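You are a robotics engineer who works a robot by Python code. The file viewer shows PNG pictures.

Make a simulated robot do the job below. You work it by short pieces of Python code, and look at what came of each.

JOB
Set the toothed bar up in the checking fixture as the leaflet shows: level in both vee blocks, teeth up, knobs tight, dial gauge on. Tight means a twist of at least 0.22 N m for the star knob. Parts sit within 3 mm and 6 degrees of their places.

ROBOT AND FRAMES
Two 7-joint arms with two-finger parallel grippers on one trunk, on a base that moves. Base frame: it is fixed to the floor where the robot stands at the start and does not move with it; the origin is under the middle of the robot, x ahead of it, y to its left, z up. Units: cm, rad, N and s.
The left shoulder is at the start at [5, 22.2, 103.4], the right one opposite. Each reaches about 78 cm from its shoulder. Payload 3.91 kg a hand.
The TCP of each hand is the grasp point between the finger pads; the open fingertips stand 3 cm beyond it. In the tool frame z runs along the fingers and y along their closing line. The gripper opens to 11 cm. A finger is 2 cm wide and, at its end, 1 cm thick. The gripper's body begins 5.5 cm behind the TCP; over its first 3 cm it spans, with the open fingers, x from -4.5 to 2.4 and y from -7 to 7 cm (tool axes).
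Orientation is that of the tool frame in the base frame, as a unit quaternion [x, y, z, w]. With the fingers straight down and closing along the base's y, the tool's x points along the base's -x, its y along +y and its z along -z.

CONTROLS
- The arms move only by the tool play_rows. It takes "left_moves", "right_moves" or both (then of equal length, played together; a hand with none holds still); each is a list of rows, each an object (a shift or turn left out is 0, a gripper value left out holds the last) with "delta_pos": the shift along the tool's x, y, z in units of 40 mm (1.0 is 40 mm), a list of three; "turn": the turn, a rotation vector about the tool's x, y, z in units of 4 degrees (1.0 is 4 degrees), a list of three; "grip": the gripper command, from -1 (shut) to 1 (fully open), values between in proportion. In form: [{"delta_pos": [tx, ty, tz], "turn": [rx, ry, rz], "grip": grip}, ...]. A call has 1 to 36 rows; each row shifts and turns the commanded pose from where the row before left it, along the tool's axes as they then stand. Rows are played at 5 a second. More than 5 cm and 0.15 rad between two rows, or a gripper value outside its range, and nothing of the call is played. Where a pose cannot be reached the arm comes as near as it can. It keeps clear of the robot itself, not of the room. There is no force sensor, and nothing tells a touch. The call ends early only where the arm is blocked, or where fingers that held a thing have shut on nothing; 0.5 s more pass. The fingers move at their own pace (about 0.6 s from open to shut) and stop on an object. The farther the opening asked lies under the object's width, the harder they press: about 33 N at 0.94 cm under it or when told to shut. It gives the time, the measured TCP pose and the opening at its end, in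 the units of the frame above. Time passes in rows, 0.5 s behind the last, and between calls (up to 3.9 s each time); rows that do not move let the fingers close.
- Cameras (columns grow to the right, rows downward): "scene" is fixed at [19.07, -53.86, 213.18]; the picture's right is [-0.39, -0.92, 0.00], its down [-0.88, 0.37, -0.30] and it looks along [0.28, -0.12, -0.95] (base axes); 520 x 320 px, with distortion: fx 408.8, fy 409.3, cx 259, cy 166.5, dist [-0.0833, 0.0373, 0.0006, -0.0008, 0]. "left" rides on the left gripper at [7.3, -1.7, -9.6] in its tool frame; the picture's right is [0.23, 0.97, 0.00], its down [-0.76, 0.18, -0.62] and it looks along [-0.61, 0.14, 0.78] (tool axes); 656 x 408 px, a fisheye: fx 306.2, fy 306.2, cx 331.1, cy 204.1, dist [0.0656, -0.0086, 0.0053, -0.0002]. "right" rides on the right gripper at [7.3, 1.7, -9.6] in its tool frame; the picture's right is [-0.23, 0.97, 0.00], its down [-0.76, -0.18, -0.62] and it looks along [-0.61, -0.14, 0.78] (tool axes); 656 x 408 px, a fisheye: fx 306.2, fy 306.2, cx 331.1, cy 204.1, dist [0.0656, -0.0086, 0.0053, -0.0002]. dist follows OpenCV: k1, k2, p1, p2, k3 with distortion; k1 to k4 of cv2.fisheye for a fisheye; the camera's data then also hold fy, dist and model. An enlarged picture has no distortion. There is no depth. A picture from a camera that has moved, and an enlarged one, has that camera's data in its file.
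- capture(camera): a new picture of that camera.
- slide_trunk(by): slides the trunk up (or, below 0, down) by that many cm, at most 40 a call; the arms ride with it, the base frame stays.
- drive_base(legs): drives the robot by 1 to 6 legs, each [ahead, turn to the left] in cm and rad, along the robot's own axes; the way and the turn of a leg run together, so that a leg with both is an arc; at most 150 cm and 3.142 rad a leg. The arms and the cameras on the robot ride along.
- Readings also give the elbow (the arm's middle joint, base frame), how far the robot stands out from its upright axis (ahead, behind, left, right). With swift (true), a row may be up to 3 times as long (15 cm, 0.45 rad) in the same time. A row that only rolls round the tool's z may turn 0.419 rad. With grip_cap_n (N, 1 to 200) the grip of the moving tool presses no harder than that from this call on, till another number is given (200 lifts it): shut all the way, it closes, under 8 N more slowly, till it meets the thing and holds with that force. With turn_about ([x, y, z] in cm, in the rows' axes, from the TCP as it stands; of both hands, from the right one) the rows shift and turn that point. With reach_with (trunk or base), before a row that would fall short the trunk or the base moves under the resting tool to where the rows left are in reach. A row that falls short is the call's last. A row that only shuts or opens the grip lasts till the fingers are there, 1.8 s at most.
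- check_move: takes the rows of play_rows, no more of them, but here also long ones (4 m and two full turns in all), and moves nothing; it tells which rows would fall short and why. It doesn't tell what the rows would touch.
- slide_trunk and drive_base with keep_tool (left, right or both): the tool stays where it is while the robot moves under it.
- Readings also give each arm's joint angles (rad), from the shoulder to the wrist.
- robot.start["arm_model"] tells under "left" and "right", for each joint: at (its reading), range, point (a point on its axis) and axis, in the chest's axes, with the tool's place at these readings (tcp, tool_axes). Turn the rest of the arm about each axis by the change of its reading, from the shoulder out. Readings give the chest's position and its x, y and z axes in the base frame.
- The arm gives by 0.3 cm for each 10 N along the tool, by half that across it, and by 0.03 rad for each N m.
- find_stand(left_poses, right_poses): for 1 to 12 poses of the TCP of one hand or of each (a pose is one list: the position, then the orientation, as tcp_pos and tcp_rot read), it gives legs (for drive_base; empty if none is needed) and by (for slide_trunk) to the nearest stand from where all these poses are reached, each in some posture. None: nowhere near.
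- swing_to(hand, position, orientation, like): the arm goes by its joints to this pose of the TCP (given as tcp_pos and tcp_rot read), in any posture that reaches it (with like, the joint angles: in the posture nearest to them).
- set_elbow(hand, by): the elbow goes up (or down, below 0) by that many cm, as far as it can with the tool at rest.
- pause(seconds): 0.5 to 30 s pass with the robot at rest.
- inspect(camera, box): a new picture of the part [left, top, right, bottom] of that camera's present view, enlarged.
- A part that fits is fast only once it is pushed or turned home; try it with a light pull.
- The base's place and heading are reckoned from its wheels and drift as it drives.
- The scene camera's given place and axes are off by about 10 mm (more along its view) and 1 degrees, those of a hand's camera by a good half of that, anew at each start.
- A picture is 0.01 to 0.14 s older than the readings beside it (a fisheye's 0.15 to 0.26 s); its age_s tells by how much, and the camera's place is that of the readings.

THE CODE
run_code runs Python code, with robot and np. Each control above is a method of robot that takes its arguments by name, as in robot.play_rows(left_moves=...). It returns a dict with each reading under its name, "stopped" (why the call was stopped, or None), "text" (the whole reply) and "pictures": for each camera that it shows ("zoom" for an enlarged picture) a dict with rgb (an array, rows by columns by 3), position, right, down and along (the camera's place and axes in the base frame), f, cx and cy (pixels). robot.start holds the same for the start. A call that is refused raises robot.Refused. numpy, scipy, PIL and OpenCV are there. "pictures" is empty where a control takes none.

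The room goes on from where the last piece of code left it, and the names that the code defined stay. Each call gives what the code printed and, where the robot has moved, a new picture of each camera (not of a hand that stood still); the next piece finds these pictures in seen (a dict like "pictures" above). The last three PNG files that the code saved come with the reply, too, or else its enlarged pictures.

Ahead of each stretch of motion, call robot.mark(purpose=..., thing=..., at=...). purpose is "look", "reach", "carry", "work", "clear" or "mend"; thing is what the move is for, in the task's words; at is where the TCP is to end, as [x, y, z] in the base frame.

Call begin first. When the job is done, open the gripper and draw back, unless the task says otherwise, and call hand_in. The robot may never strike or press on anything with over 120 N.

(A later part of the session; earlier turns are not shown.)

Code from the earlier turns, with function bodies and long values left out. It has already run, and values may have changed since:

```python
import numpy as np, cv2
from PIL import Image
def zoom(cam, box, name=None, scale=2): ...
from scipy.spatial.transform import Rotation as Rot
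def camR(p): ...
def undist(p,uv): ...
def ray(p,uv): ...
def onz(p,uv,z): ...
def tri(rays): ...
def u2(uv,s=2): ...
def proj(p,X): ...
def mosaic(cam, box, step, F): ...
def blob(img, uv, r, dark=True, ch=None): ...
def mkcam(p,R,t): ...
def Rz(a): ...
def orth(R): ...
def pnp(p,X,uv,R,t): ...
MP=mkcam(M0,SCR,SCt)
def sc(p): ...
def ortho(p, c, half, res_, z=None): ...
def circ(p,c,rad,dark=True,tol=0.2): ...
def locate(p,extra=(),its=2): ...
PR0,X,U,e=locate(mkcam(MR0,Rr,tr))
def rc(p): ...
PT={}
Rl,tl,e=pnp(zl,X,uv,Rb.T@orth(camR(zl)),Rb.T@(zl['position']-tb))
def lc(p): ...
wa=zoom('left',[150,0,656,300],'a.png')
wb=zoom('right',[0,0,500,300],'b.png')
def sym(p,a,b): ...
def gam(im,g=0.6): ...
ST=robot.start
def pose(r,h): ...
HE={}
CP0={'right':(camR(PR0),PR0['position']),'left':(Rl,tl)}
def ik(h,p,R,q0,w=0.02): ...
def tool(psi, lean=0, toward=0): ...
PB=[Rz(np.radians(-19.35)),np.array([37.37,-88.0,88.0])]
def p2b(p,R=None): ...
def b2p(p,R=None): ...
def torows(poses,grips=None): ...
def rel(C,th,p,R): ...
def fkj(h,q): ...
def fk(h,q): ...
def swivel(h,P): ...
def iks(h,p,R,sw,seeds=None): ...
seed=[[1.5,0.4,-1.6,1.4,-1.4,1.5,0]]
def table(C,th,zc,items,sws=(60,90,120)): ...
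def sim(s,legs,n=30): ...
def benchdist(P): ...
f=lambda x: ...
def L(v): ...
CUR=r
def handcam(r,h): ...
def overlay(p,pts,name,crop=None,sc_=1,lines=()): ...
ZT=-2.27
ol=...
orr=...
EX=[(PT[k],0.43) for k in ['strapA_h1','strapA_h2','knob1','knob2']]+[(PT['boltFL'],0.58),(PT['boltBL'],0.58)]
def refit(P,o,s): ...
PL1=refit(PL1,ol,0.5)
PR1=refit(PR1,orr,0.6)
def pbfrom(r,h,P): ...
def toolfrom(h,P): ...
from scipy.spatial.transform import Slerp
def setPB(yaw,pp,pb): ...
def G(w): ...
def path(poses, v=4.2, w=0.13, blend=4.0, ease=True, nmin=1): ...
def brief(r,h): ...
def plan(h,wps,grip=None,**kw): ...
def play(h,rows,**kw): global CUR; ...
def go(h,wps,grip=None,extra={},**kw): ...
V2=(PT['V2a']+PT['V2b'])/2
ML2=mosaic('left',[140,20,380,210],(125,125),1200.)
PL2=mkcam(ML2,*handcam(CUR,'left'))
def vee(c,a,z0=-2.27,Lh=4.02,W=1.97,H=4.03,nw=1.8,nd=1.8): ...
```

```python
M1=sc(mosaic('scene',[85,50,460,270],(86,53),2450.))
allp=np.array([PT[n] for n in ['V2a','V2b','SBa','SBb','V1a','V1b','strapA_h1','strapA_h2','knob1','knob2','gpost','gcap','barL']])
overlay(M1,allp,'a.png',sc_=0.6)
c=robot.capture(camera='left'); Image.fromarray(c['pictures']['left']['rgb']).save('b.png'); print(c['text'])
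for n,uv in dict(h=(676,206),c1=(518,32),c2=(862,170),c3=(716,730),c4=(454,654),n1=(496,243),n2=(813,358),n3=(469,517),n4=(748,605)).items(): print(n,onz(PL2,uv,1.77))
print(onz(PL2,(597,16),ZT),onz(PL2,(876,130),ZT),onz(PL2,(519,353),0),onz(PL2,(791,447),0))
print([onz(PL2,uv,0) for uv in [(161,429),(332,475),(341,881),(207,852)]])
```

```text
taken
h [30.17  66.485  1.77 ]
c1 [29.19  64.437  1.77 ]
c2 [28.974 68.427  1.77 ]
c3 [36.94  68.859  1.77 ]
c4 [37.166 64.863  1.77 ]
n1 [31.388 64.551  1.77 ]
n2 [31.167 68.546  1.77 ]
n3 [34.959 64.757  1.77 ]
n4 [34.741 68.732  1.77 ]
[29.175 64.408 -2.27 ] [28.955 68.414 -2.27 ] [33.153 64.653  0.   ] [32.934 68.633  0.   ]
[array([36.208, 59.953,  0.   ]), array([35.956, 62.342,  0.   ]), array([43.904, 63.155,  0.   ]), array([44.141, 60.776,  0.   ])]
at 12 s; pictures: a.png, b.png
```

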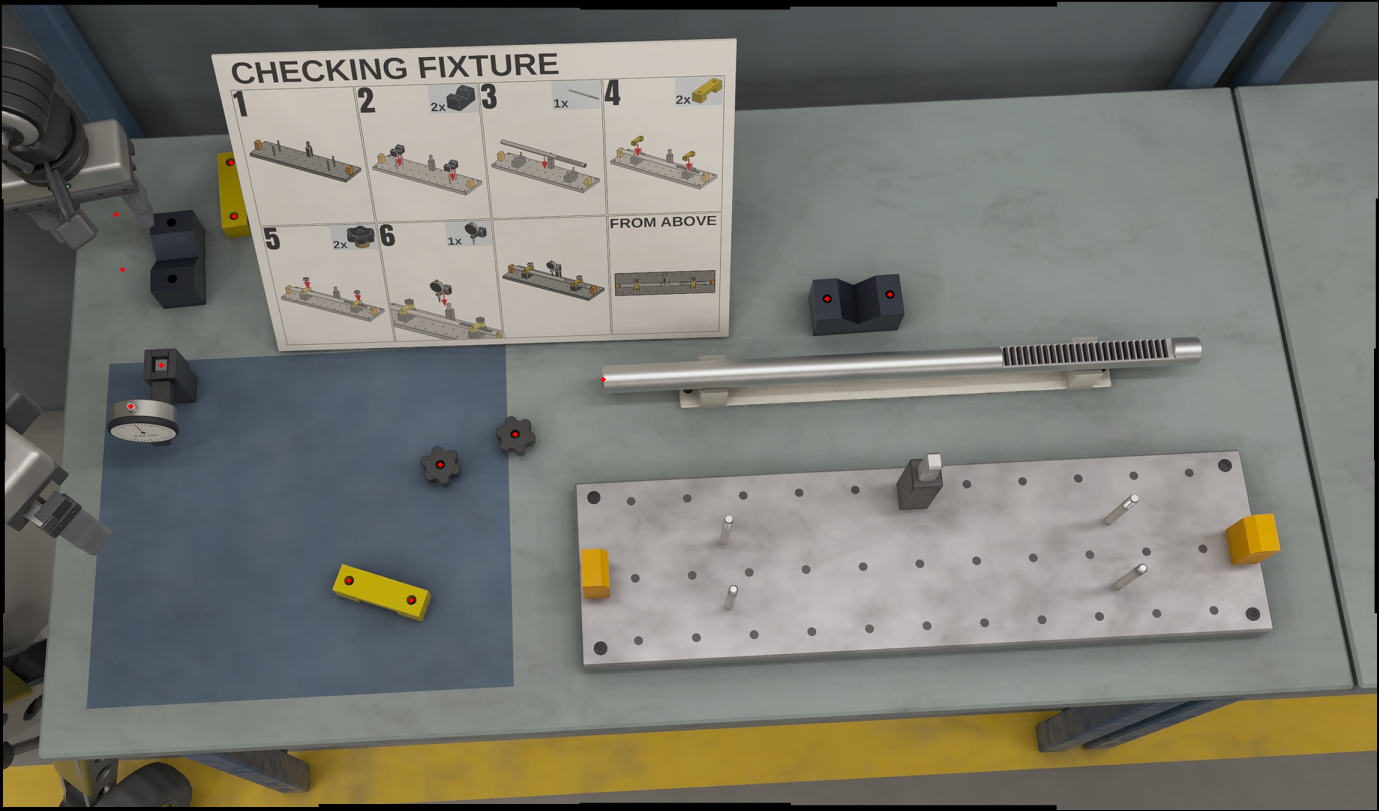

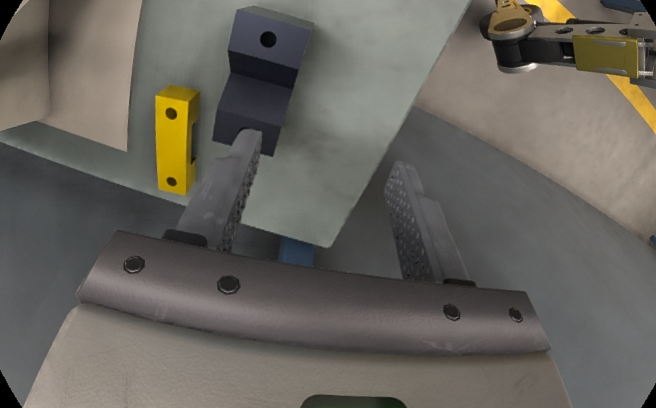

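```python
V2=np.array([33.07,66.65,1.77])
robot.mark(purpose='reach',thing='vee block',at=L(p2b([V2[0],V2[1],1.3])))
go('left',[([V2[0],V2[1],6.8],tool(183.1)),([V2[0],V2[1],1.35],tool(183.1))],v=2.0,blend=1.2)
```

```text
left t 13.6 stop None tcp [33.087 66.4    2.75 ] psi -177.07 z [ 0.006 -0.044 -0.999] w 6.54 
   q [1.716, -0.314, -2.059, 0.728, -1.075, 1.293, -1.473] elbow [32.532 95.371 27.3  ] chest [71.32, 12.49, 112.48]
["left joints allow a turn about the tool's z of: [1.571, -4.538]"]
   rows 7 err [ 0.017 -0.25   1.4  ] [-2.499 -0.362 -0.174]
at 14 s; pictures: scene, left
```

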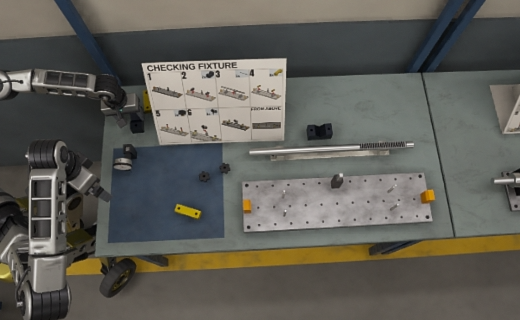

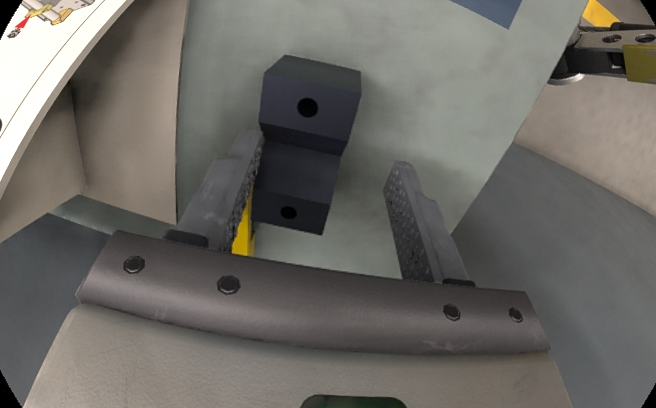

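```python
ML3=mosaic('left',[140,20,480,280],(150,150),1000.)
PL3=mkcam(ML3,*handcam(CUR,'left'))
def boxl(c,a,l,w,z0,z1):
    Q=Rz(np.radians(a)); o=np.array([c[0],c[1],0]); A=[np.array([[x*l/2,y*w/2,z] for x,y in [(-1,-1),(1,-1),(1,1),(-1,1),(-1,-1)]])@Q.T+o for z in (z0,z1)]
    return A+[np.array([A[0][i],A[1][i]]) for i in range(4)]
overlay(PL3,[],'a.png',lines=vee(V2,3.1)+boxl((40.05,61.55),5.5,8,2.4,ZT,0))
z=sc(zoom('scene',[85,70,171,145],'b.png'))
MR2=mosaic('right',[400,130,560,280],(109,109),1500.); Image.fromarray(gam(MR2['rgb'])).save('c.png')
print(ML3['position'],seen['left']['position'])
```

```text
[ 82.52 -35.5  100.12] [ 82.52 -35.5  100.12]
at 14 s; pictures: a.png, b.png, c.png
```

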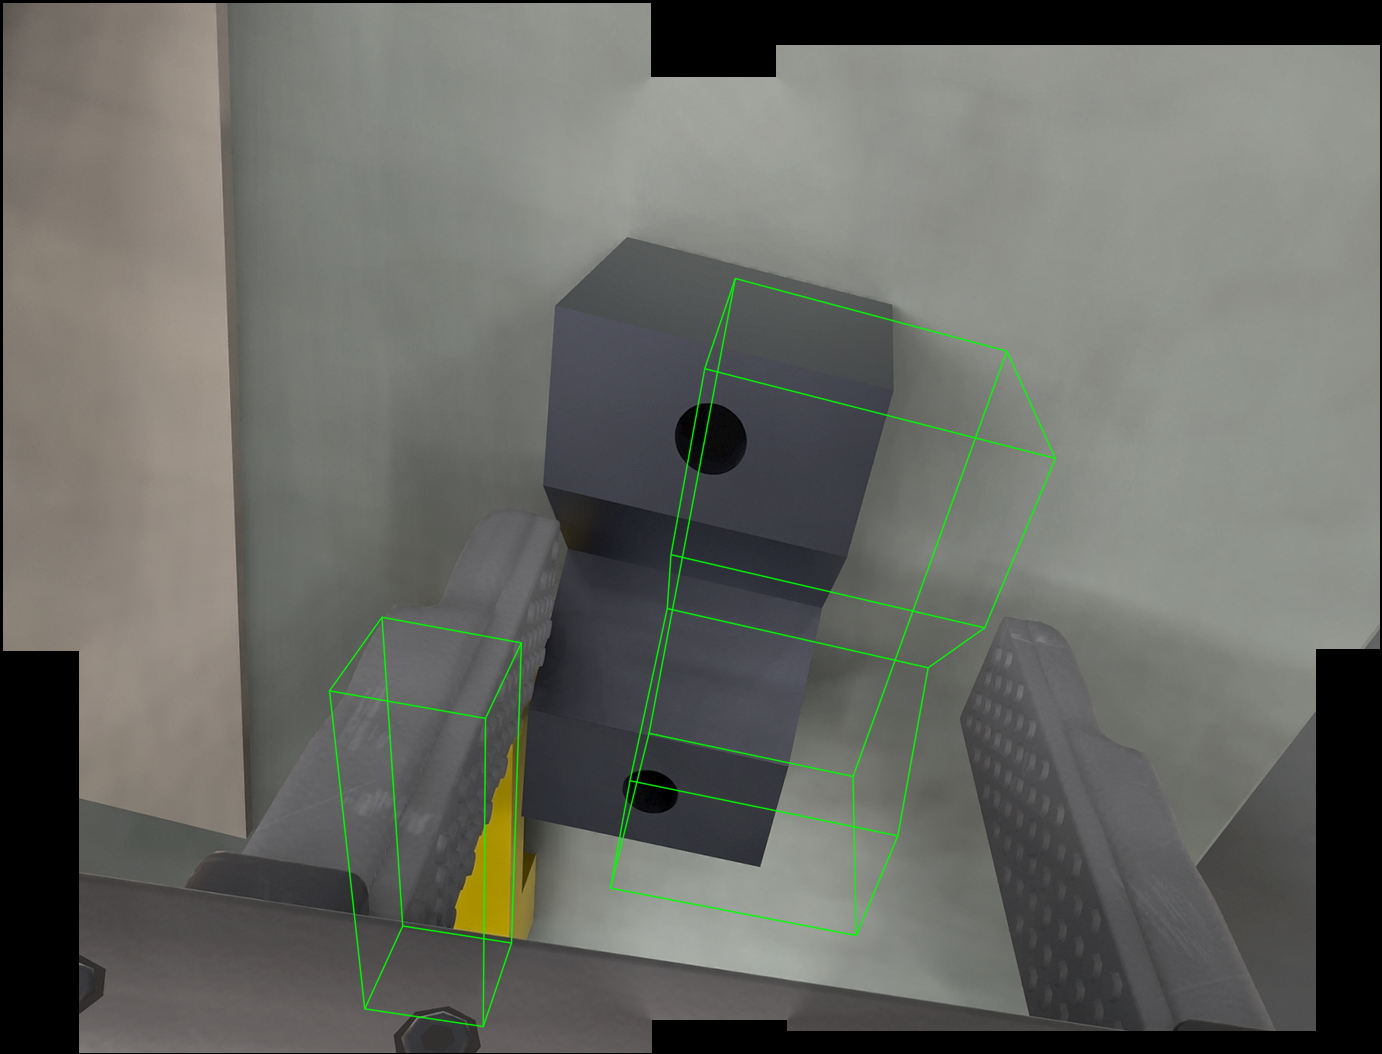

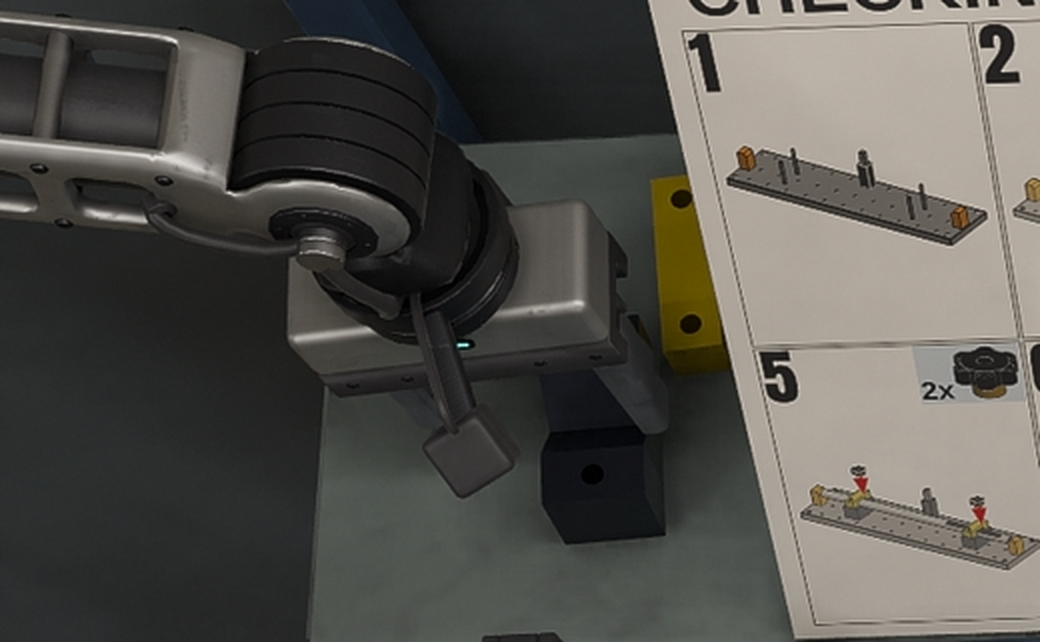

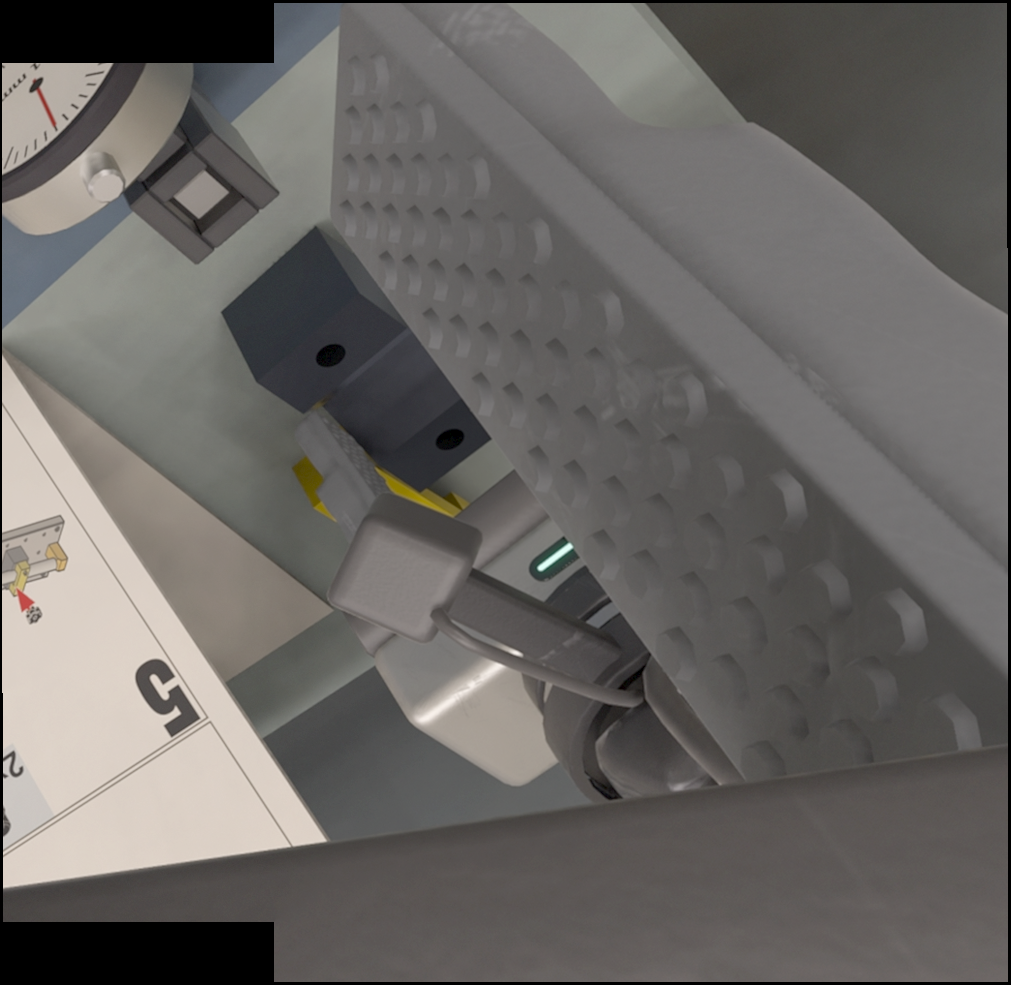

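```python
PR2=mkcam(MR2,camR(PR1),PR1['position'])
hb,e=tri([ray(z,u2((592,474))),ray(PR2,(331,355))]); print(hb,e)
ha=onz(PR2,(450,439),1.77); print(ha,onz(PR2,(331,355),1.77))
print([onz(PR2,uv,ZT) for uv in [(222,313),(317,227)]],[onz(z,u2(uv),ZT) for uv in [(665,535),(566,544)]])
hb=onz(PR2,(331,355),1.77); V2=(ha+hb)/2; aV=np.degrees(np.arctan2(*(ha-hb)[1::-1])); print(V2,aV)
loc=np.array([[-2.9,0,0],[2.9,0,0],[-4,-2,0],[-4,2,0],[4,2,0],[4,-2,0],[-4,-2,-4],[-4,2,-4],[-1.8,-2,0],[-1.8,2,0],[1.8,2,0],[0,2,-1.8]])
uv=np.array([(711,439),(650,791),(555,306),(894,391),(760,867),(521,816),(628,237),(892,305),(543,485),(847,557),(788,767),(822,608)],float)
R,t,e=pnp(ML3,loc@Rz(np.radians(aV)).T+V2,uv,camR(PL3),PL3['position']); print(t,PL3['position'],e.std())
p,Rt=toolfrom('left',mkcam(ML3,R,t)); print('tcp seen',p,Rt[:,2])
for sx in (-1,1): print(Rz(np.radians(-aV))@(p+Rt@[sx*.95,-3.27,3]-V2))
print(robot.check_move(left_moves=[{'delta_pos':[0,0,-0.5]}]))
```

```text
[29.692 64.379  1.846] [0.056311353571764526, 0.05631135357173232]
[35.377 64.755  1.77 ] [29.693 64.341  1.77 ]
[array([28.822, 62.376, -2.27 ]), array([28.617, 66.297, -2.27 ])] [array([28.8  , 62.607, -2.27 ]), array([28.616, 66.61 , -2.27 ])]
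[32.535 64.548  1.77 ] 4.163931763727242
[24.899 64.92  13.756] [25.67  64.79  12.611] 0.3812308589650144
tcp seen [32.373 66.114  3.879] [ 0.012 -0.085 -0.996]
[ 0.844 -1.961 -0.594]
[-1.055 -1.918 -0.608]
{'stopped': None, 'text': 'every row is in reach', 'every row is in reach': '', 'pictures': {}}
at 14 s; pictures: scene
```

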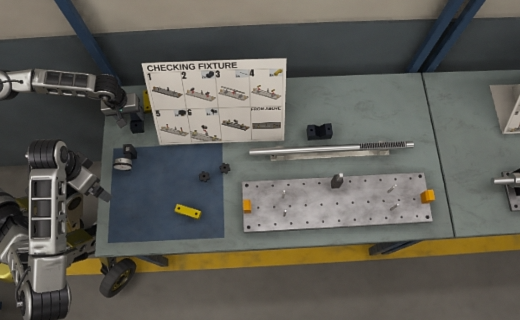

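```python
robot.mark(purpose='mend',thing='vee block',at=L(p2b([33.07,66.65,5.7])))
play('left',[{'delta_pos':[0,0,-0.3]},{'delta_pos':[0,0,-0.45]},{'delta_pos':[0,0,-0.35]}])
ML3=mosaic('left',[120,20,400,260],(140,140),1000.)
PL3=mkcam(ML3,*handcam(CUR,'left'))
overlay(PL3,[],'a.png',lines=vee(V2,aV)+boxl((40.0,61.53),5.5,8,2.4,ZT,0))
z=sc(zoom('scene',[85,85,171,138],'b.png'))
```

```text
left t 14.7 stop None tcp [33.176 66.577  5.81 ] psi -176.60 z [ 0.002  0.002 -1.   ] w 6.45 
   q [1.765, -0.328, -2.028, 0.688, -1.047, 1.403, -1.487] elbow [32.122 95.023 28.77 ] chest [71.42, 12.43, 112.44]
["left joints allow a turn about the tool's z of: [1.571, -4.538]"]
at 15 s; pictures: scene, left, a.png, b.png
```

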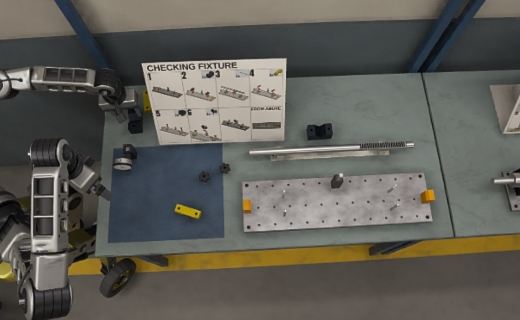

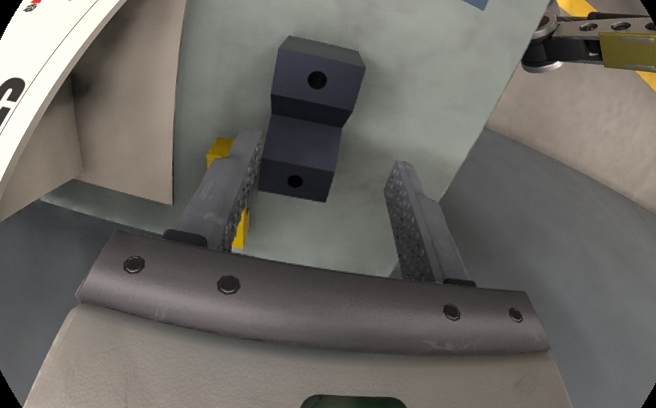

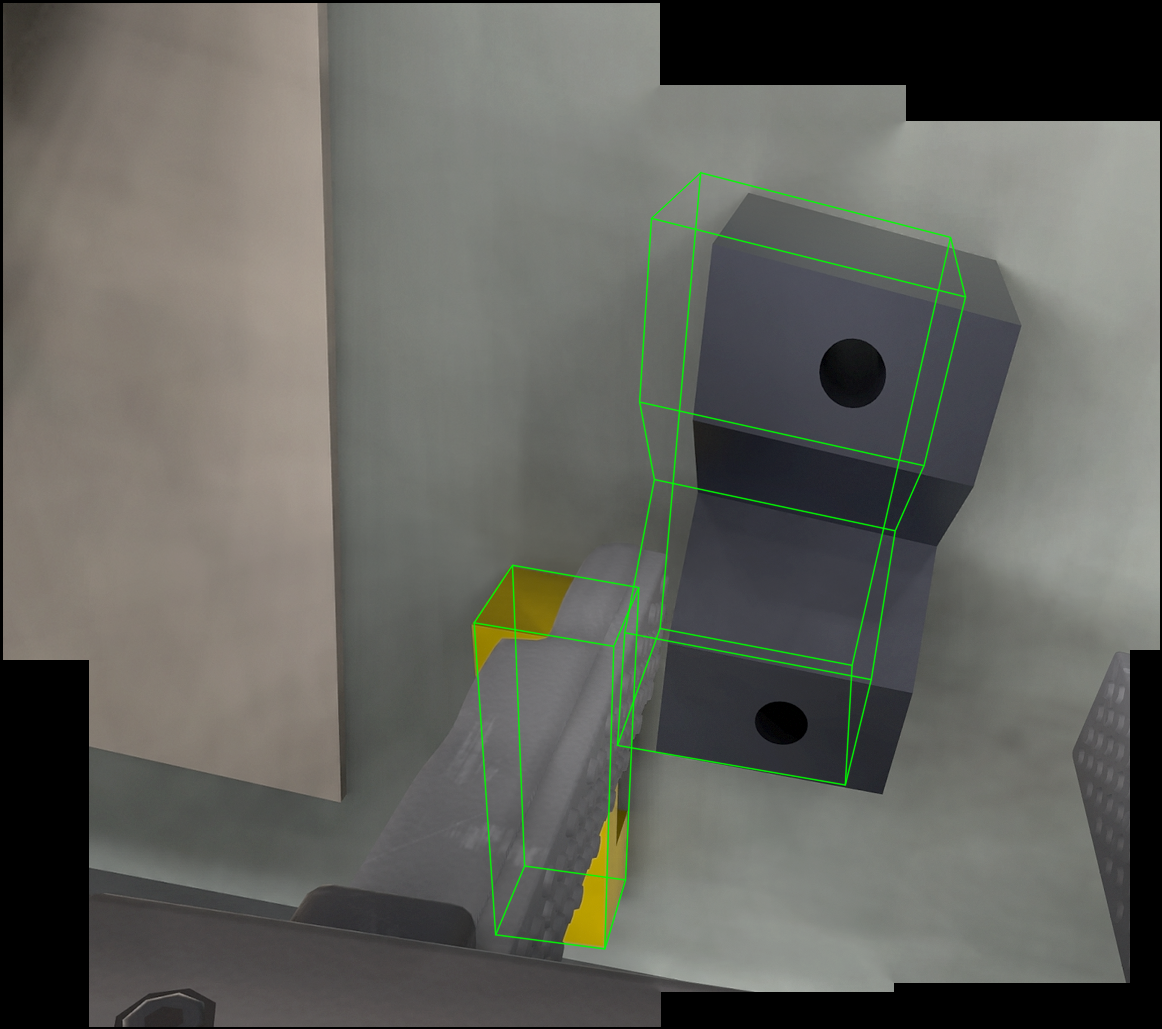

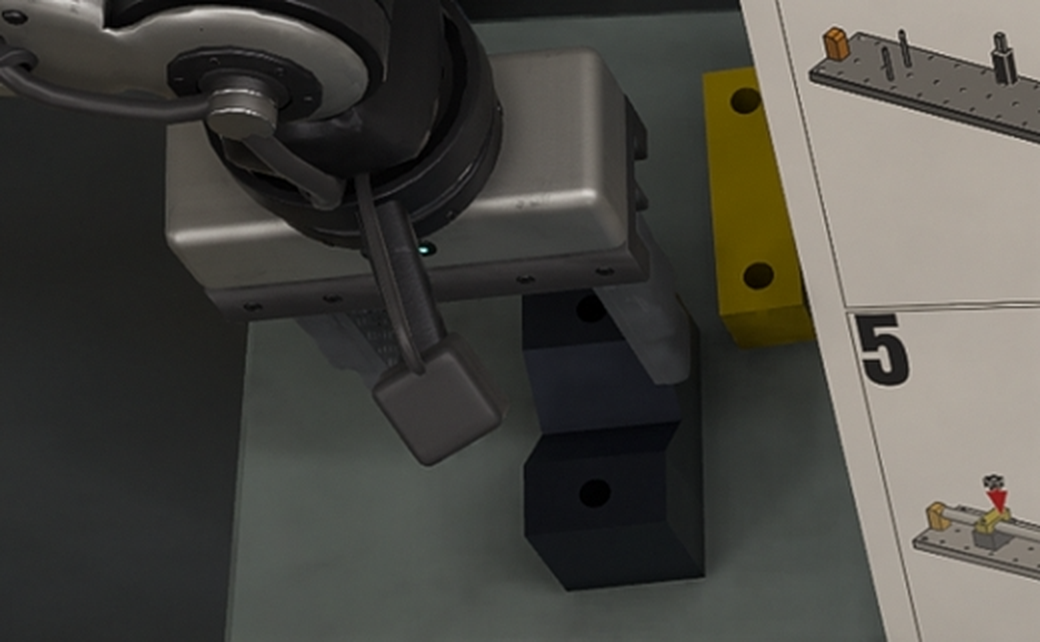

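```python
ha=circ(PL3,onz(PL3,(781,722),1.77),.435)[0]; hb=circ(PL3,onz(PL3,(852,373),1.77),.435)[0]
V2=(ha+hb)/2; aV=np.degrees(np.arctan2(*(ha-hb)[1::-1])); print(V2,aV,np.linalg.norm(ha-hb),hb,onz(z,u2((595,493)),1.77))
old=mkcam(seen['left'],*handcam(CUR,'left')); new=mkcam(robot.capture(camera='left')['pictures']['left'],*handcam(CUR,'left'))
print(old['age_s'],circ(old,hb,.435),new['age_s'],circ(new,hb,.435))
rows=plan('left',[([V2[0],V2[1],5.4],tool(180+aV)),([V2[0],V2[1],1.35],tool(180+aV))],v=1.5,blend=0.6)
print(len(rows),robot.check_move(left_moves=rows)['text'])
```

```text
[32.568 65.268  1.77 ] 3.3996423020607507 5.753318898860631 [29.696 65.098  1.77 ] [29.611 65.13   1.77 ]
0.198 (array([29.682, 65.069,  1.77 ]), 0.8607540817260743, 0.20203178045253717, 3.5375609397888184) 0.198 (array([29.683, 65.07 ,  1.77 ]), 0.862068265914917, 0.22687373205287287, 3.3884828090667725)
6 every row is in reach
at 15 s; pictures: scene
```

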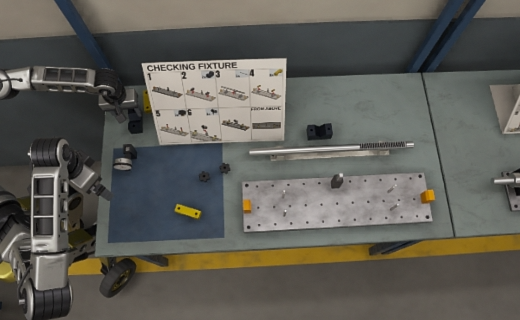

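```python
robot.mark(purpose='reach',thing='vee block',at=L(p2b([V2[0],V2[1],1.35])))
play('left',rows)
```

```text
left t 16.3 stop None tcp [32.67  65.226  1.18 ] psi -176.72 z [ 0.001 -0.004 -1.   ] w 6.45 
   q [1.621, -0.407, -1.993, 0.525, -1.161, 1.391, -1.529] elbow [30.035 93.383 24.14 ] chest [71.29, 12.39, 112.12]
["left joints allow a turn about the tool's z of: [1.396, -4.538]"]
at 16 s; pictures: scene, left
```

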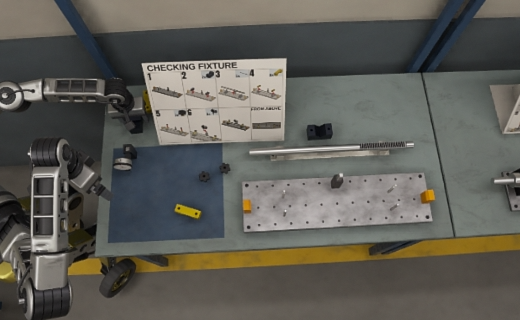

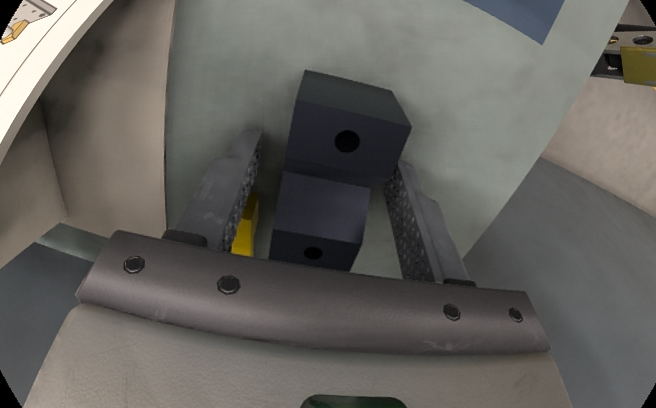

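```python
play('left',[{'grip':-1}])
def toolcam(h,box,step=(140,140),F=1000.):
    return mkcam(mosaic(h,box,step,F),*HE[h])
def twoholes(T,a,b,rad=.4375,D=5.8,n=np.array([0,0,1.])):
    # both holes of a part; plane normal n known, distance from the hole spacing
    a=np.array(a,float);b=np.array(b,float)
    for it in range(2):
        A=circ(T,a,rad,tol=.25);B=circ(T,b,rad,tol=.25)
        if A is None or B is None: print('miss',A,B); return None
        o=T['position']; s=D/np.linalg.norm(A[0]-B[0]); a=o+s*(A[0]-o); b=o+s*(B[0]-o)
    print('holes',a,b,'centre',(a+b)/2,'ang %.2f'%np.degrees(np.arctan2(*(a-b)[1::-1])),'dia',round(A[1],3),round(B[1],3)); return a,b
T=toolcam('left',[240,40,440,290])
HV=twoholes(T,[2.9,0,-0.5],[-2.9,0,-0.5])
```

```text
left t 17.2 stop None tcp [32.692 65.223  1.19 ] psi -176.72 z [ 0.    -0.002 -1.   ] w 3.98 
   q [1.621, -0.407, -1.995, 0.524, -1.159, 1.391, -1.529] elbow [30.452 93.871 24.64 ] chest [71.29, 12.38, 112.11]
["left joints allow a turn about the tool's z of: [1.396, -4.538]"]
holes [ 2.831  0.025 -0.345] [-2.969  0.022 -0.345] centre [-0.069  0.024 -0.345] ang 0.02 dia 0.886 0.882
at 17 s; pictures: scene, left, 171_zoom.png, 172_zoom.png, 173_zoom.png
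```

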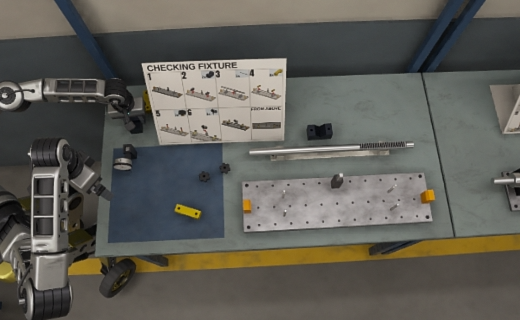

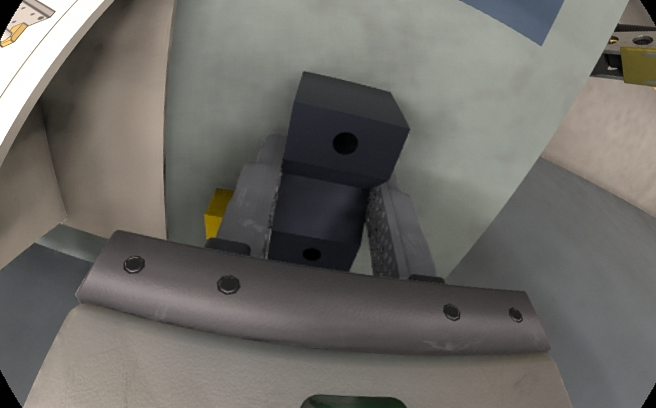

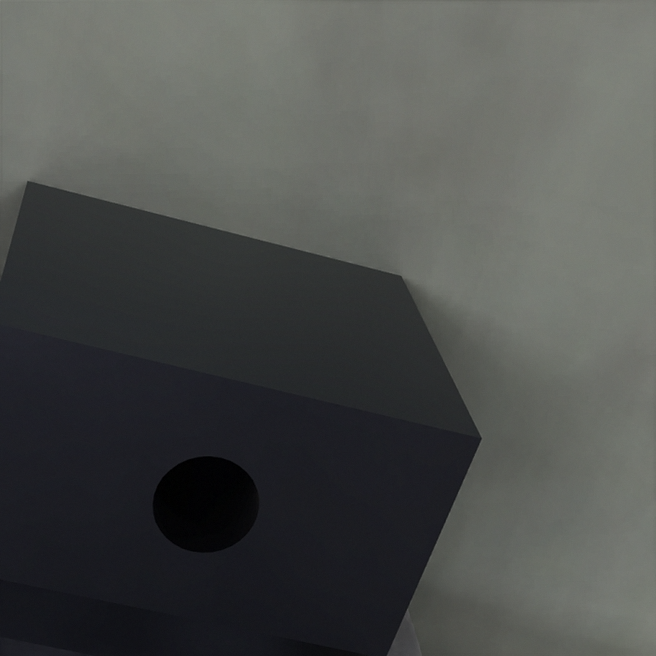

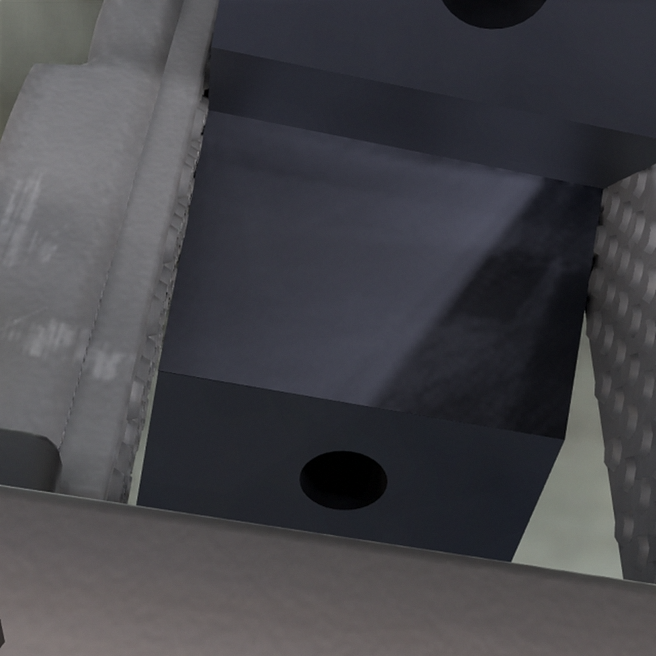

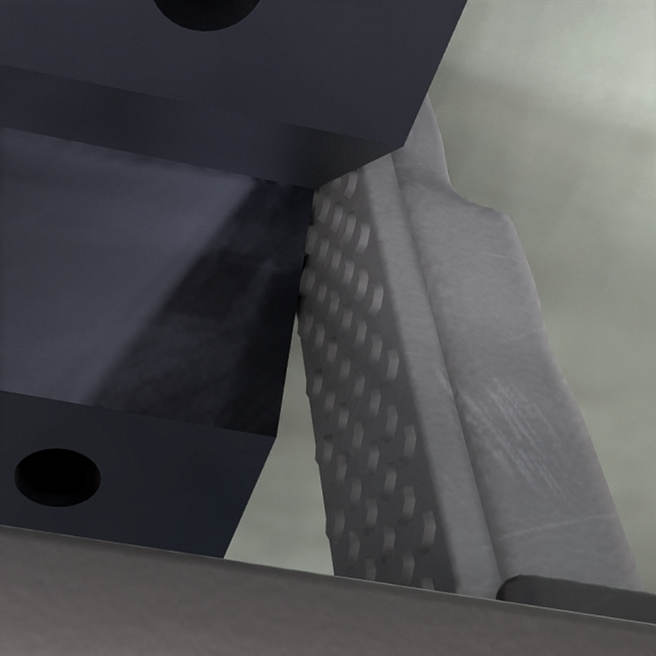

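```python
def chest():
    A=np.array(CUR['chest axes']).T; return np.array(CUR['chest position']),orth(A)
def p2c(p,R):
    pb,Rb=p2b(p,R); c,A=chest(); return A.T@(pb-c),A.T@Rb
def c2p(p):
    c,A=chest(); return b2p(A@p+c)
def showq(h,q):
    a,b,P=fk(h,q); c,A=chest(); print(q,'tcp',c2p(a),'z',(PB[0].T@A@b)[:,2],'wr',c2p(P[5]),'el',c2p(P[3]))
SB=np.array([40.0,61.53]); aS=5.4
RS=tool(90+aS,20,90+aS); tipS=np.array([SB[0],SB[1],ZT+0.72])
# pad centre line passes through the middle of the strap's end face
mid=np.array([SB[0],SB[1],ZT+1.4]); tipS=mid+RS[:,2]*(0.68/np.cos(np.radians(20))); gS=tipS-3*RS[:,2]; print(gS)
q0=np.array(CUR['right_joint angles'])
for p,R in [(gS,RS),(gS-8*RS[:,2],RS),([30,72,22],tool(105,12,95)),([20,72,30],tool(115,5,95))]:
    for sw in (100,125):
        for q,m in iks('right',*p2c(p,R),sw,seed): print(round(m,2),end=' ');showq('right',q)
q1=iks('right',*p2c([30,72,22],tool(105,12,95)),120,seed)[0][0]
for s in np.linspace(0,1,9): showq('right',q0+s*(q1-q0))
print(robot.check_move(right_moves=plan('right',[([30,72,22],tool(105,12,95))]))['text'])
```

```text
[39.927 62.305  1.269]
0.56 [ 1.577  0.186 -1.77   1.071 -1.819  1.449 -1.407] tcp [39.927 62.305  1.269] z [ 0.032 -0.341 -0.94 ] wr [39.319 68.77  19.125] el [11.091 64.882 23.803]
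0.39 [ 1.779  0.1   -2.177  1.071 -1.448  1.225 -1.393] tcp [39.927 62.305  1.269] z [ 0.032 -0.341 -0.94 ] wr [39.319 68.77  19.125] el [12.281 66.784 29.066]
0.42 [ 1.711  0.184 -1.716  1.161 -1.739  1.587 -1.366] tcp [39.669 65.029  8.787] z [ 0.032 -0.341 -0.94 ] wr [39.062 71.494 26.643] el [10.934 65.074 27.849]
0.45 [ 1.933  0.105 -2.117  1.161 -1.374  1.346 -1.37 ] tcp [39.669 65.029  8.787] z [ 0.032 -0.341 -0.94 ] wr [39.062 71.494 26.643] el [11.329 67.443 33.595]
0.2 [ 1.995  0.388 -1.58   1.579 -1.366  1.806 -1.32 ] tcp [30. 72. 22.] z [ 0.018 -0.207 -0.978] wr [29.661 75.931 40.586] el [ 4.486 62.672 35.655]
0.5 [ 2.311  0.32  -2.005  1.579 -1.071  1.512 -1.428] tcp [30. 72. 22.] z [ 0.018 -0.207 -0.978] wr [29.661 75.931 40.586] el [ 2.459 66.504 42.836]
0.12 [ 2.251  0.637 -1.576  1.743 -1.03   1.889 -1.505] tcp [20. 72. 30.] z [ 0.008 -0.087 -0.996] wr [19.861 73.646 48.928] el [-4.595 61.305 39.793]
0.33 [ 2.634  0.552 -2.082  1.743 -0.791  1.621 -1.715] tcp [20. 72. 30.] z [ 0.008 -0.087 -0.996] wr [19.861 73.645 48.928] el [-8.014 66.518 46.477]
[ 0.182  2.194  0.483  1.983 -0.702  1.831 -2.506] tcp [ 1.579 66.245 32.029] z [-0.001 -0.001 -1.   ] wr [ 1.597 66.268 51.029] el [-25.794  68.476  42.156]
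[ 0.441  1.963  0.182  1.932 -0.756  1.798 -2.368] tcp [-0.368 62.051 30.055] z [ 0.226  0.147 -0.963] wr [-4.664 59.247 48.349] el [-29.428  66.58   35.433]
[ 0.699  1.731 -0.118  1.882 -0.81   1.765 -2.229] tcp [ 0.868 59.475 26.727] z [ 0.385  0.297 -0.874] wr [-6.447 53.823 43.327] el [-29.272  63.843  28.751]
[ 0.958  1.5   -0.419  1.831 -0.863  1.732 -2.091] tcp [ 5.48  59.032 23.722] z [ 0.441  0.436 -0.784] wr [-2.898 50.737 38.621] el [-25.616  60.68   23.827]
[ 1.217  1.269 -0.72   1.781 -0.917  1.699 -1.953] tcp [12.128 61.05  22.067] z [ 0.396  0.534 -0.747] wr [ 4.609 50.905 36.263] el [-19.465  57.864  21.915]
[ 1.476  1.038 -1.021  1.73  -0.971  1.667 -1.814] tcp [18.839 65.09  21.57 ] z [ 0.285  0.544 -0.789] wr [13.439 54.744 36.563] el [-12.252  56.316  23.472]
[ 1.734  0.806 -1.321  1.68  -1.025  1.634 -1.676] tcp [24.168 69.628 21.347] z [ 0.159  0.426 -0.891] wr [21.154 61.525 38.267] el [-5.456 56.839 28.078]
[ 1.993  0.575 -1.622  1.629 -1.079  1.601 -1.538] tcp [27.772 72.481 21.086] z [ 0.065  0.165 -0.984] wr [26.542 69.35  39.786] el [-0.246 59.896 34.598]
[ 2.252  0.344 -1.923  1.579 -1.132  1.568 -1.399] tcp [30. 72. 22.] z [ 0.018 -0.207 -0.978] wr [29.661 75.931 40.586] el [ 2.753 65.491 41.515]
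right hand would fall short: row 7, 8, 9 (row 7: the arm would meet the other arm; short by 3.3 cm and 0.07 rad; the last pose is in reach with the trunk moved by -10.0 cm; with reach_with the robot looks for a place from which the rows are in reach)
at 17 s; pictures: scene
```

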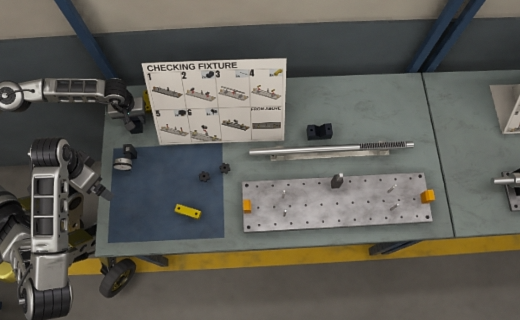

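```python
robot.mark(purpose='carry',thing='vee block',at=L(p2b([31,98,16])))
go('left',[([32.6,65.5,7],tool(183.3)),([32,76,14],tool(180)),([31,98,16],tool(170))],v=3.8,blend=3)
hS=gS-7*RS[:,2]
rows=plan('right',[([30,72,22],tool(105,12,95)),(hS,RS),(gS,RS)])
print(len(rows),robot.check_move(right_moves=rows)['text'])
T=toolcam('left',[240,40,440,290]); HV=twoholes(T,*HV); Image.fromarray(T['rgb']).save('a.png')
```

```text
left t 20.3 stop None tcp [30.796 97.995 16.08 ] psi 169.97 z [-0.002 -0.004 -1.   ] w 3.98 
   q [2.203, 0.737, -1.796, 2.267, -1.082, 1.445, -1.199] elbow [ 44.059 123.454  37.65 ] chest [71.42, 12.24, 112.4]
["left joints allow a turn about the tool's z of: [1.92, -4.712]"]
   rows 13 err [-0.204 -0.005  0.08 ] [-0.237  0.097 -0.031]
15 right hand would fall short: row 7, 8, 9, 10, 11, 12, 13 (row 7: joint 2 at its end (1 is at the shoulder); short by 1.6 cm and 0.035 rad; another posture of the arm reaches the last pose; with reach_with the robot looks for a place from which the rows are in reach)
holes [ 2.832  0.025 -0.343] [-2.968  0.023 -0.343] centre [-0.068  0.024 -0.343] ang 0.01 dia 0.885 0.882
at 20 s; pictures: scene, left, a.png
```

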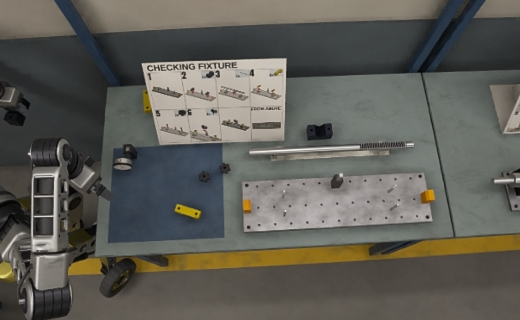

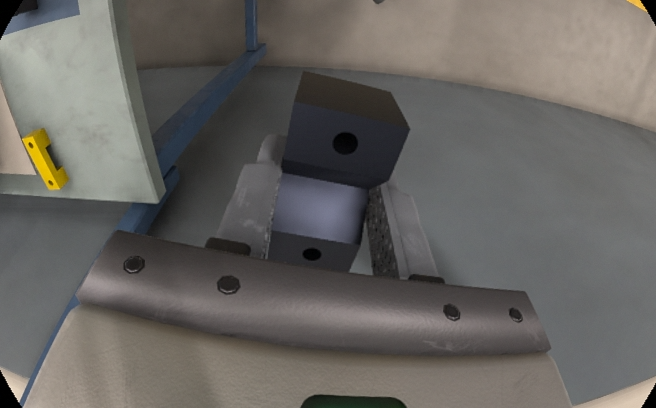

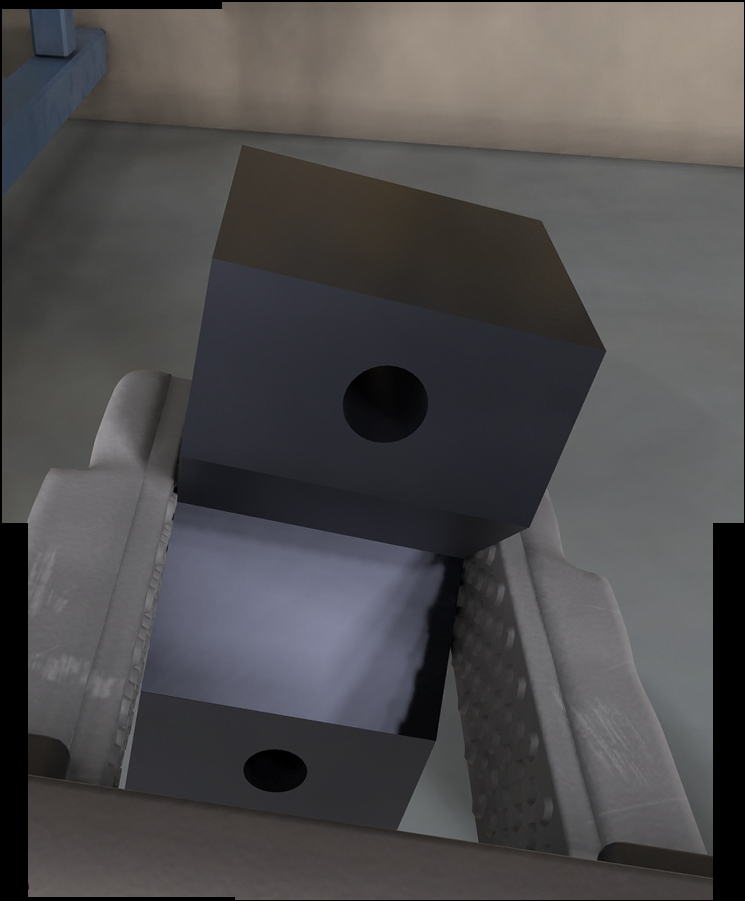

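```python
def quat(R): return [float(v) for v in Rot.from_matrix(R).as_quat()]
pw,Rw=np.array([32,71.5,21.5]),tool(102,15,95)
q1=iks('right',*p2c(pw,Rw),118,seed)[0][0]
robot.mark(purpose='reach',thing='yellow clamp strap',at=L(p2b(gS)))
pb,Rb=p2b(pw,Rw)
r=robot.swing_to(hand='right',position=L(pb),orientation=quat(Rb),like=[float(v) for v in q1]); CUR={**CUR,**r}; brief(CUR,'right')
if not r['stopped'] and np.abs(np.array(r['right_joint angles'])-q1).max()<0.5:
    go('right',[(gS-10*RS[:,2],RS),(gS-5*RS[:,2],RS)],v=3.5,blend=3)
```

```text
right t 25.5 stop None tcp [32.067 71.448 21.41 ] psi 102.13 z [ 0.019 -0.255 -0.967] w 11.0 
   q [2.155, 0.304, -1.847, 1.513, -1.255, 1.627, -1.332] elbow [ 4.784 65.457 39.93 ] chest [71.43, 12.25, 112.44]
right t 27.7 stop None tcp [39.778 64.069  6.06 ] psi 95.54 z [ 0.033 -0.343 -0.939] w 11.0 
   q [1.815, 0.145, -2.023, 1.15, -1.524, 1.367, -1.36] elbow [11.541 65.723 31.06 ] chest [71.42, 12.25, 112.44]
["right joints allow a turn about the tool's z of: [4.363, -1.571]"]
   rows 8 err [0.012 0.062 0.092] [-0.156 -0.022  0.146]
at 28 s; pictures: scene, right
```

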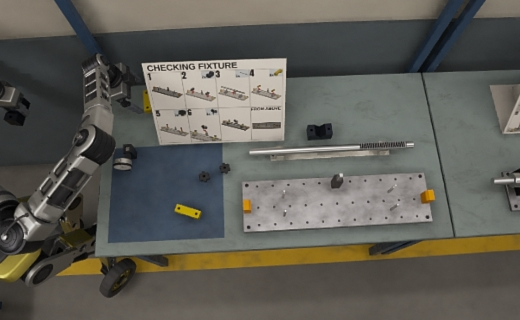

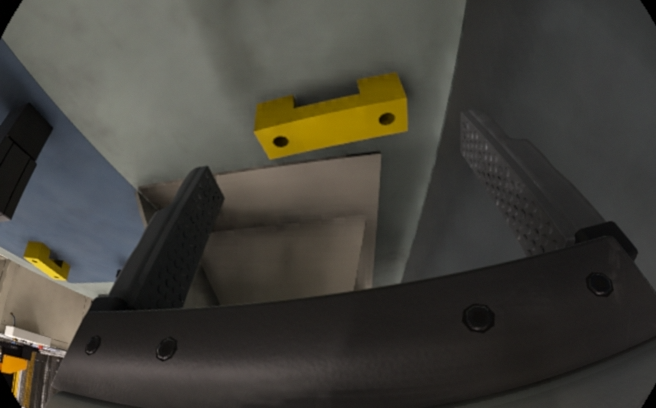

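```python
M=mosaic('right',[230,50,430,190],(120,120),1200.); P=mkcam(M,*handcam(CUR,'right'))
hs=twoholes(P,[42.9,61.78,0],[37.1,61.25,0])
overlay(P,[],'a.png',lines=boxl((40.0,61.53),5.5,8,2.4,ZT,0));
```

```text
holes [42.853 61.663 -0.04 ] [37.081 61.09  -0.04 ] centre [39.967 61.376 -0.04 ] ang 5.66 dia 0.881 0.878
at 28 s; pictures: a.png
```

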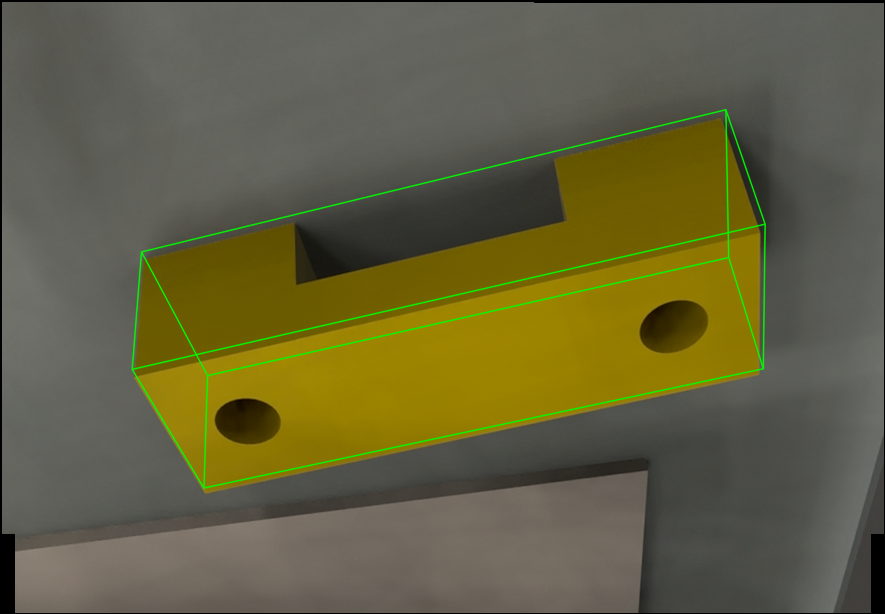

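```python
gS2=gS+[-0.03,-0.15,-0.04]
go('right',[(gS2,RS)],grip=10,v=2.0)
M=mosaic('right',[200,90,480,240],(140,140),1000.); P=mkcam(M,*handcam(CUR,'right'))
hs=twoholes(P,*hs)
if hs is not None and np.linalg.norm((hs[0]+hs[1])[:2]/2-[39.97,61.38])<0.4:
    play('right',[{'grip':-1}])
    T=toolcam('right',[200,90,480,240]); p,R=b2p(*pose(CUR,'right'))
    Image.fromarray(gam(T['rgb'],.8)).save('a.png'); TS0=T
```

```text
right t 29.1 stop None tcp [39.935 62.001  1.22 ] psi 95.62 z [ 0.034 -0.343 -0.939] w 9.99 
   q [1.716, 0.141, -2.058, 1.077, -1.573, 1.286, -1.388] elbow [11.419 65.397 27.85 ] chest [71.42, 12.25, 112.44]
["right joints allow a turn about the tool's z of: [4.363, -1.571]"]
   rows 5 err [ 0.038 -0.154 -0.009] [-0.172 -0.011  0.216]
holes [42.928 61.552 -0.046] [37.157 60.979 -0.046] centre [40.043 61.266 -0.046] ang 5.67 dia 0.882 0.877
right t 30.0 stop None tcp [39.966 61.97   1.22 ] psi 94.96 z [ 0.03  -0.342 -0.939] w 7.97 
   q [1.714, 0.138, -2.058, 1.07, -1.571, 1.29, -1.382] elbow [11.838 65.844 27.62 ] chest [71.42, 12.25, 112.44]
["right joints allow a turn about the tool's z of: [4.363, -1.571]"]
at 30 s; pictures: scene, right, a.png
```

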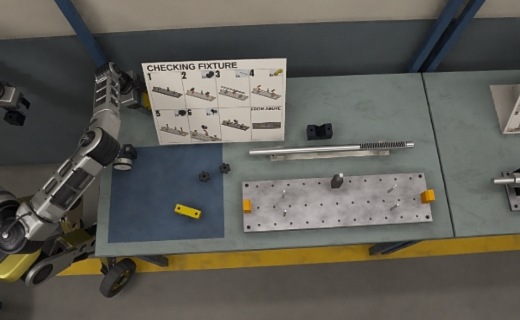

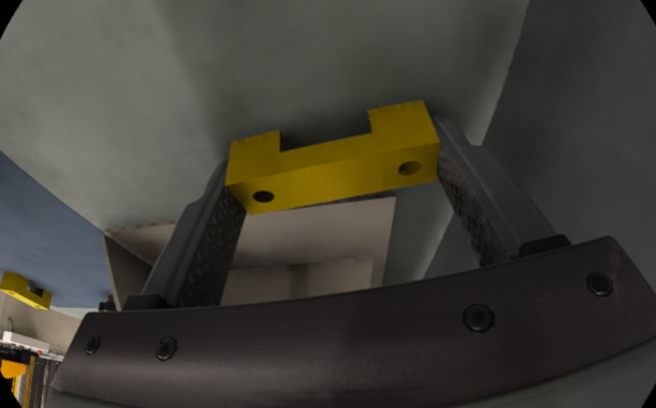

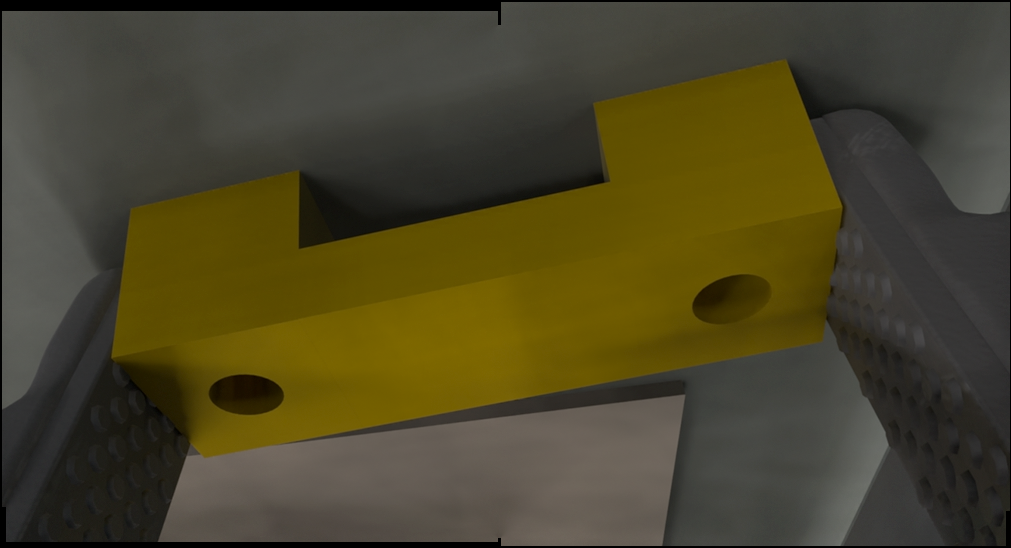

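```python
RS_grasp=b2p(*pose(CUR,'right'))[1]
robot.mark(purpose='carry',thing='yellow clamp strap',at=L(p2b([11,68,21])))
go('right',[(gS2-9*RS[:,2],RS),([33,70,20],tool(90,20,90)),([11,68,21],tool(67,20,67))],v=4,blend=4)
def ortho2(p,c,half,r):
    im,back=ortho(p,c,half,r); n=im.shape[0]; g=(np.arange(n)-(n-1)/2)*r; A,B=np.meshgrid(g,g)
    X=np.stack([c[0]-B,c[1]-A,np.full_like(A,c[2])],-1); im[((X-p['position'])@p['along'])<0]=0; return im
c=np.array([-40,50,-88.]); Image.fromarray(np.hstack([ortho2(lc(wa),c,140,.4),ortho2(rc(wb),c,140,.4)])).save('a.png')
```

```text
right t 33.1 stop None tcp [10.799 67.932 21.04 ] psi 67.28 z [-0.134 -0.318 -0.938] w 7.97 
   q [2.447, 0.866, -1.972, 2.211, -1.169, 1.787, -0.651] elbow [-12.18   60.718  39.68 ] chest [71.43, 12.24, 112.35]
["right joints allow a turn about the tool's z of: [3.84, -2.443]"]
   rows 13 err [-0.201 -0.068  0.04 ] [-0.175  0.12   0.267]
at 33 s; pictures: scene, right, a.png
```

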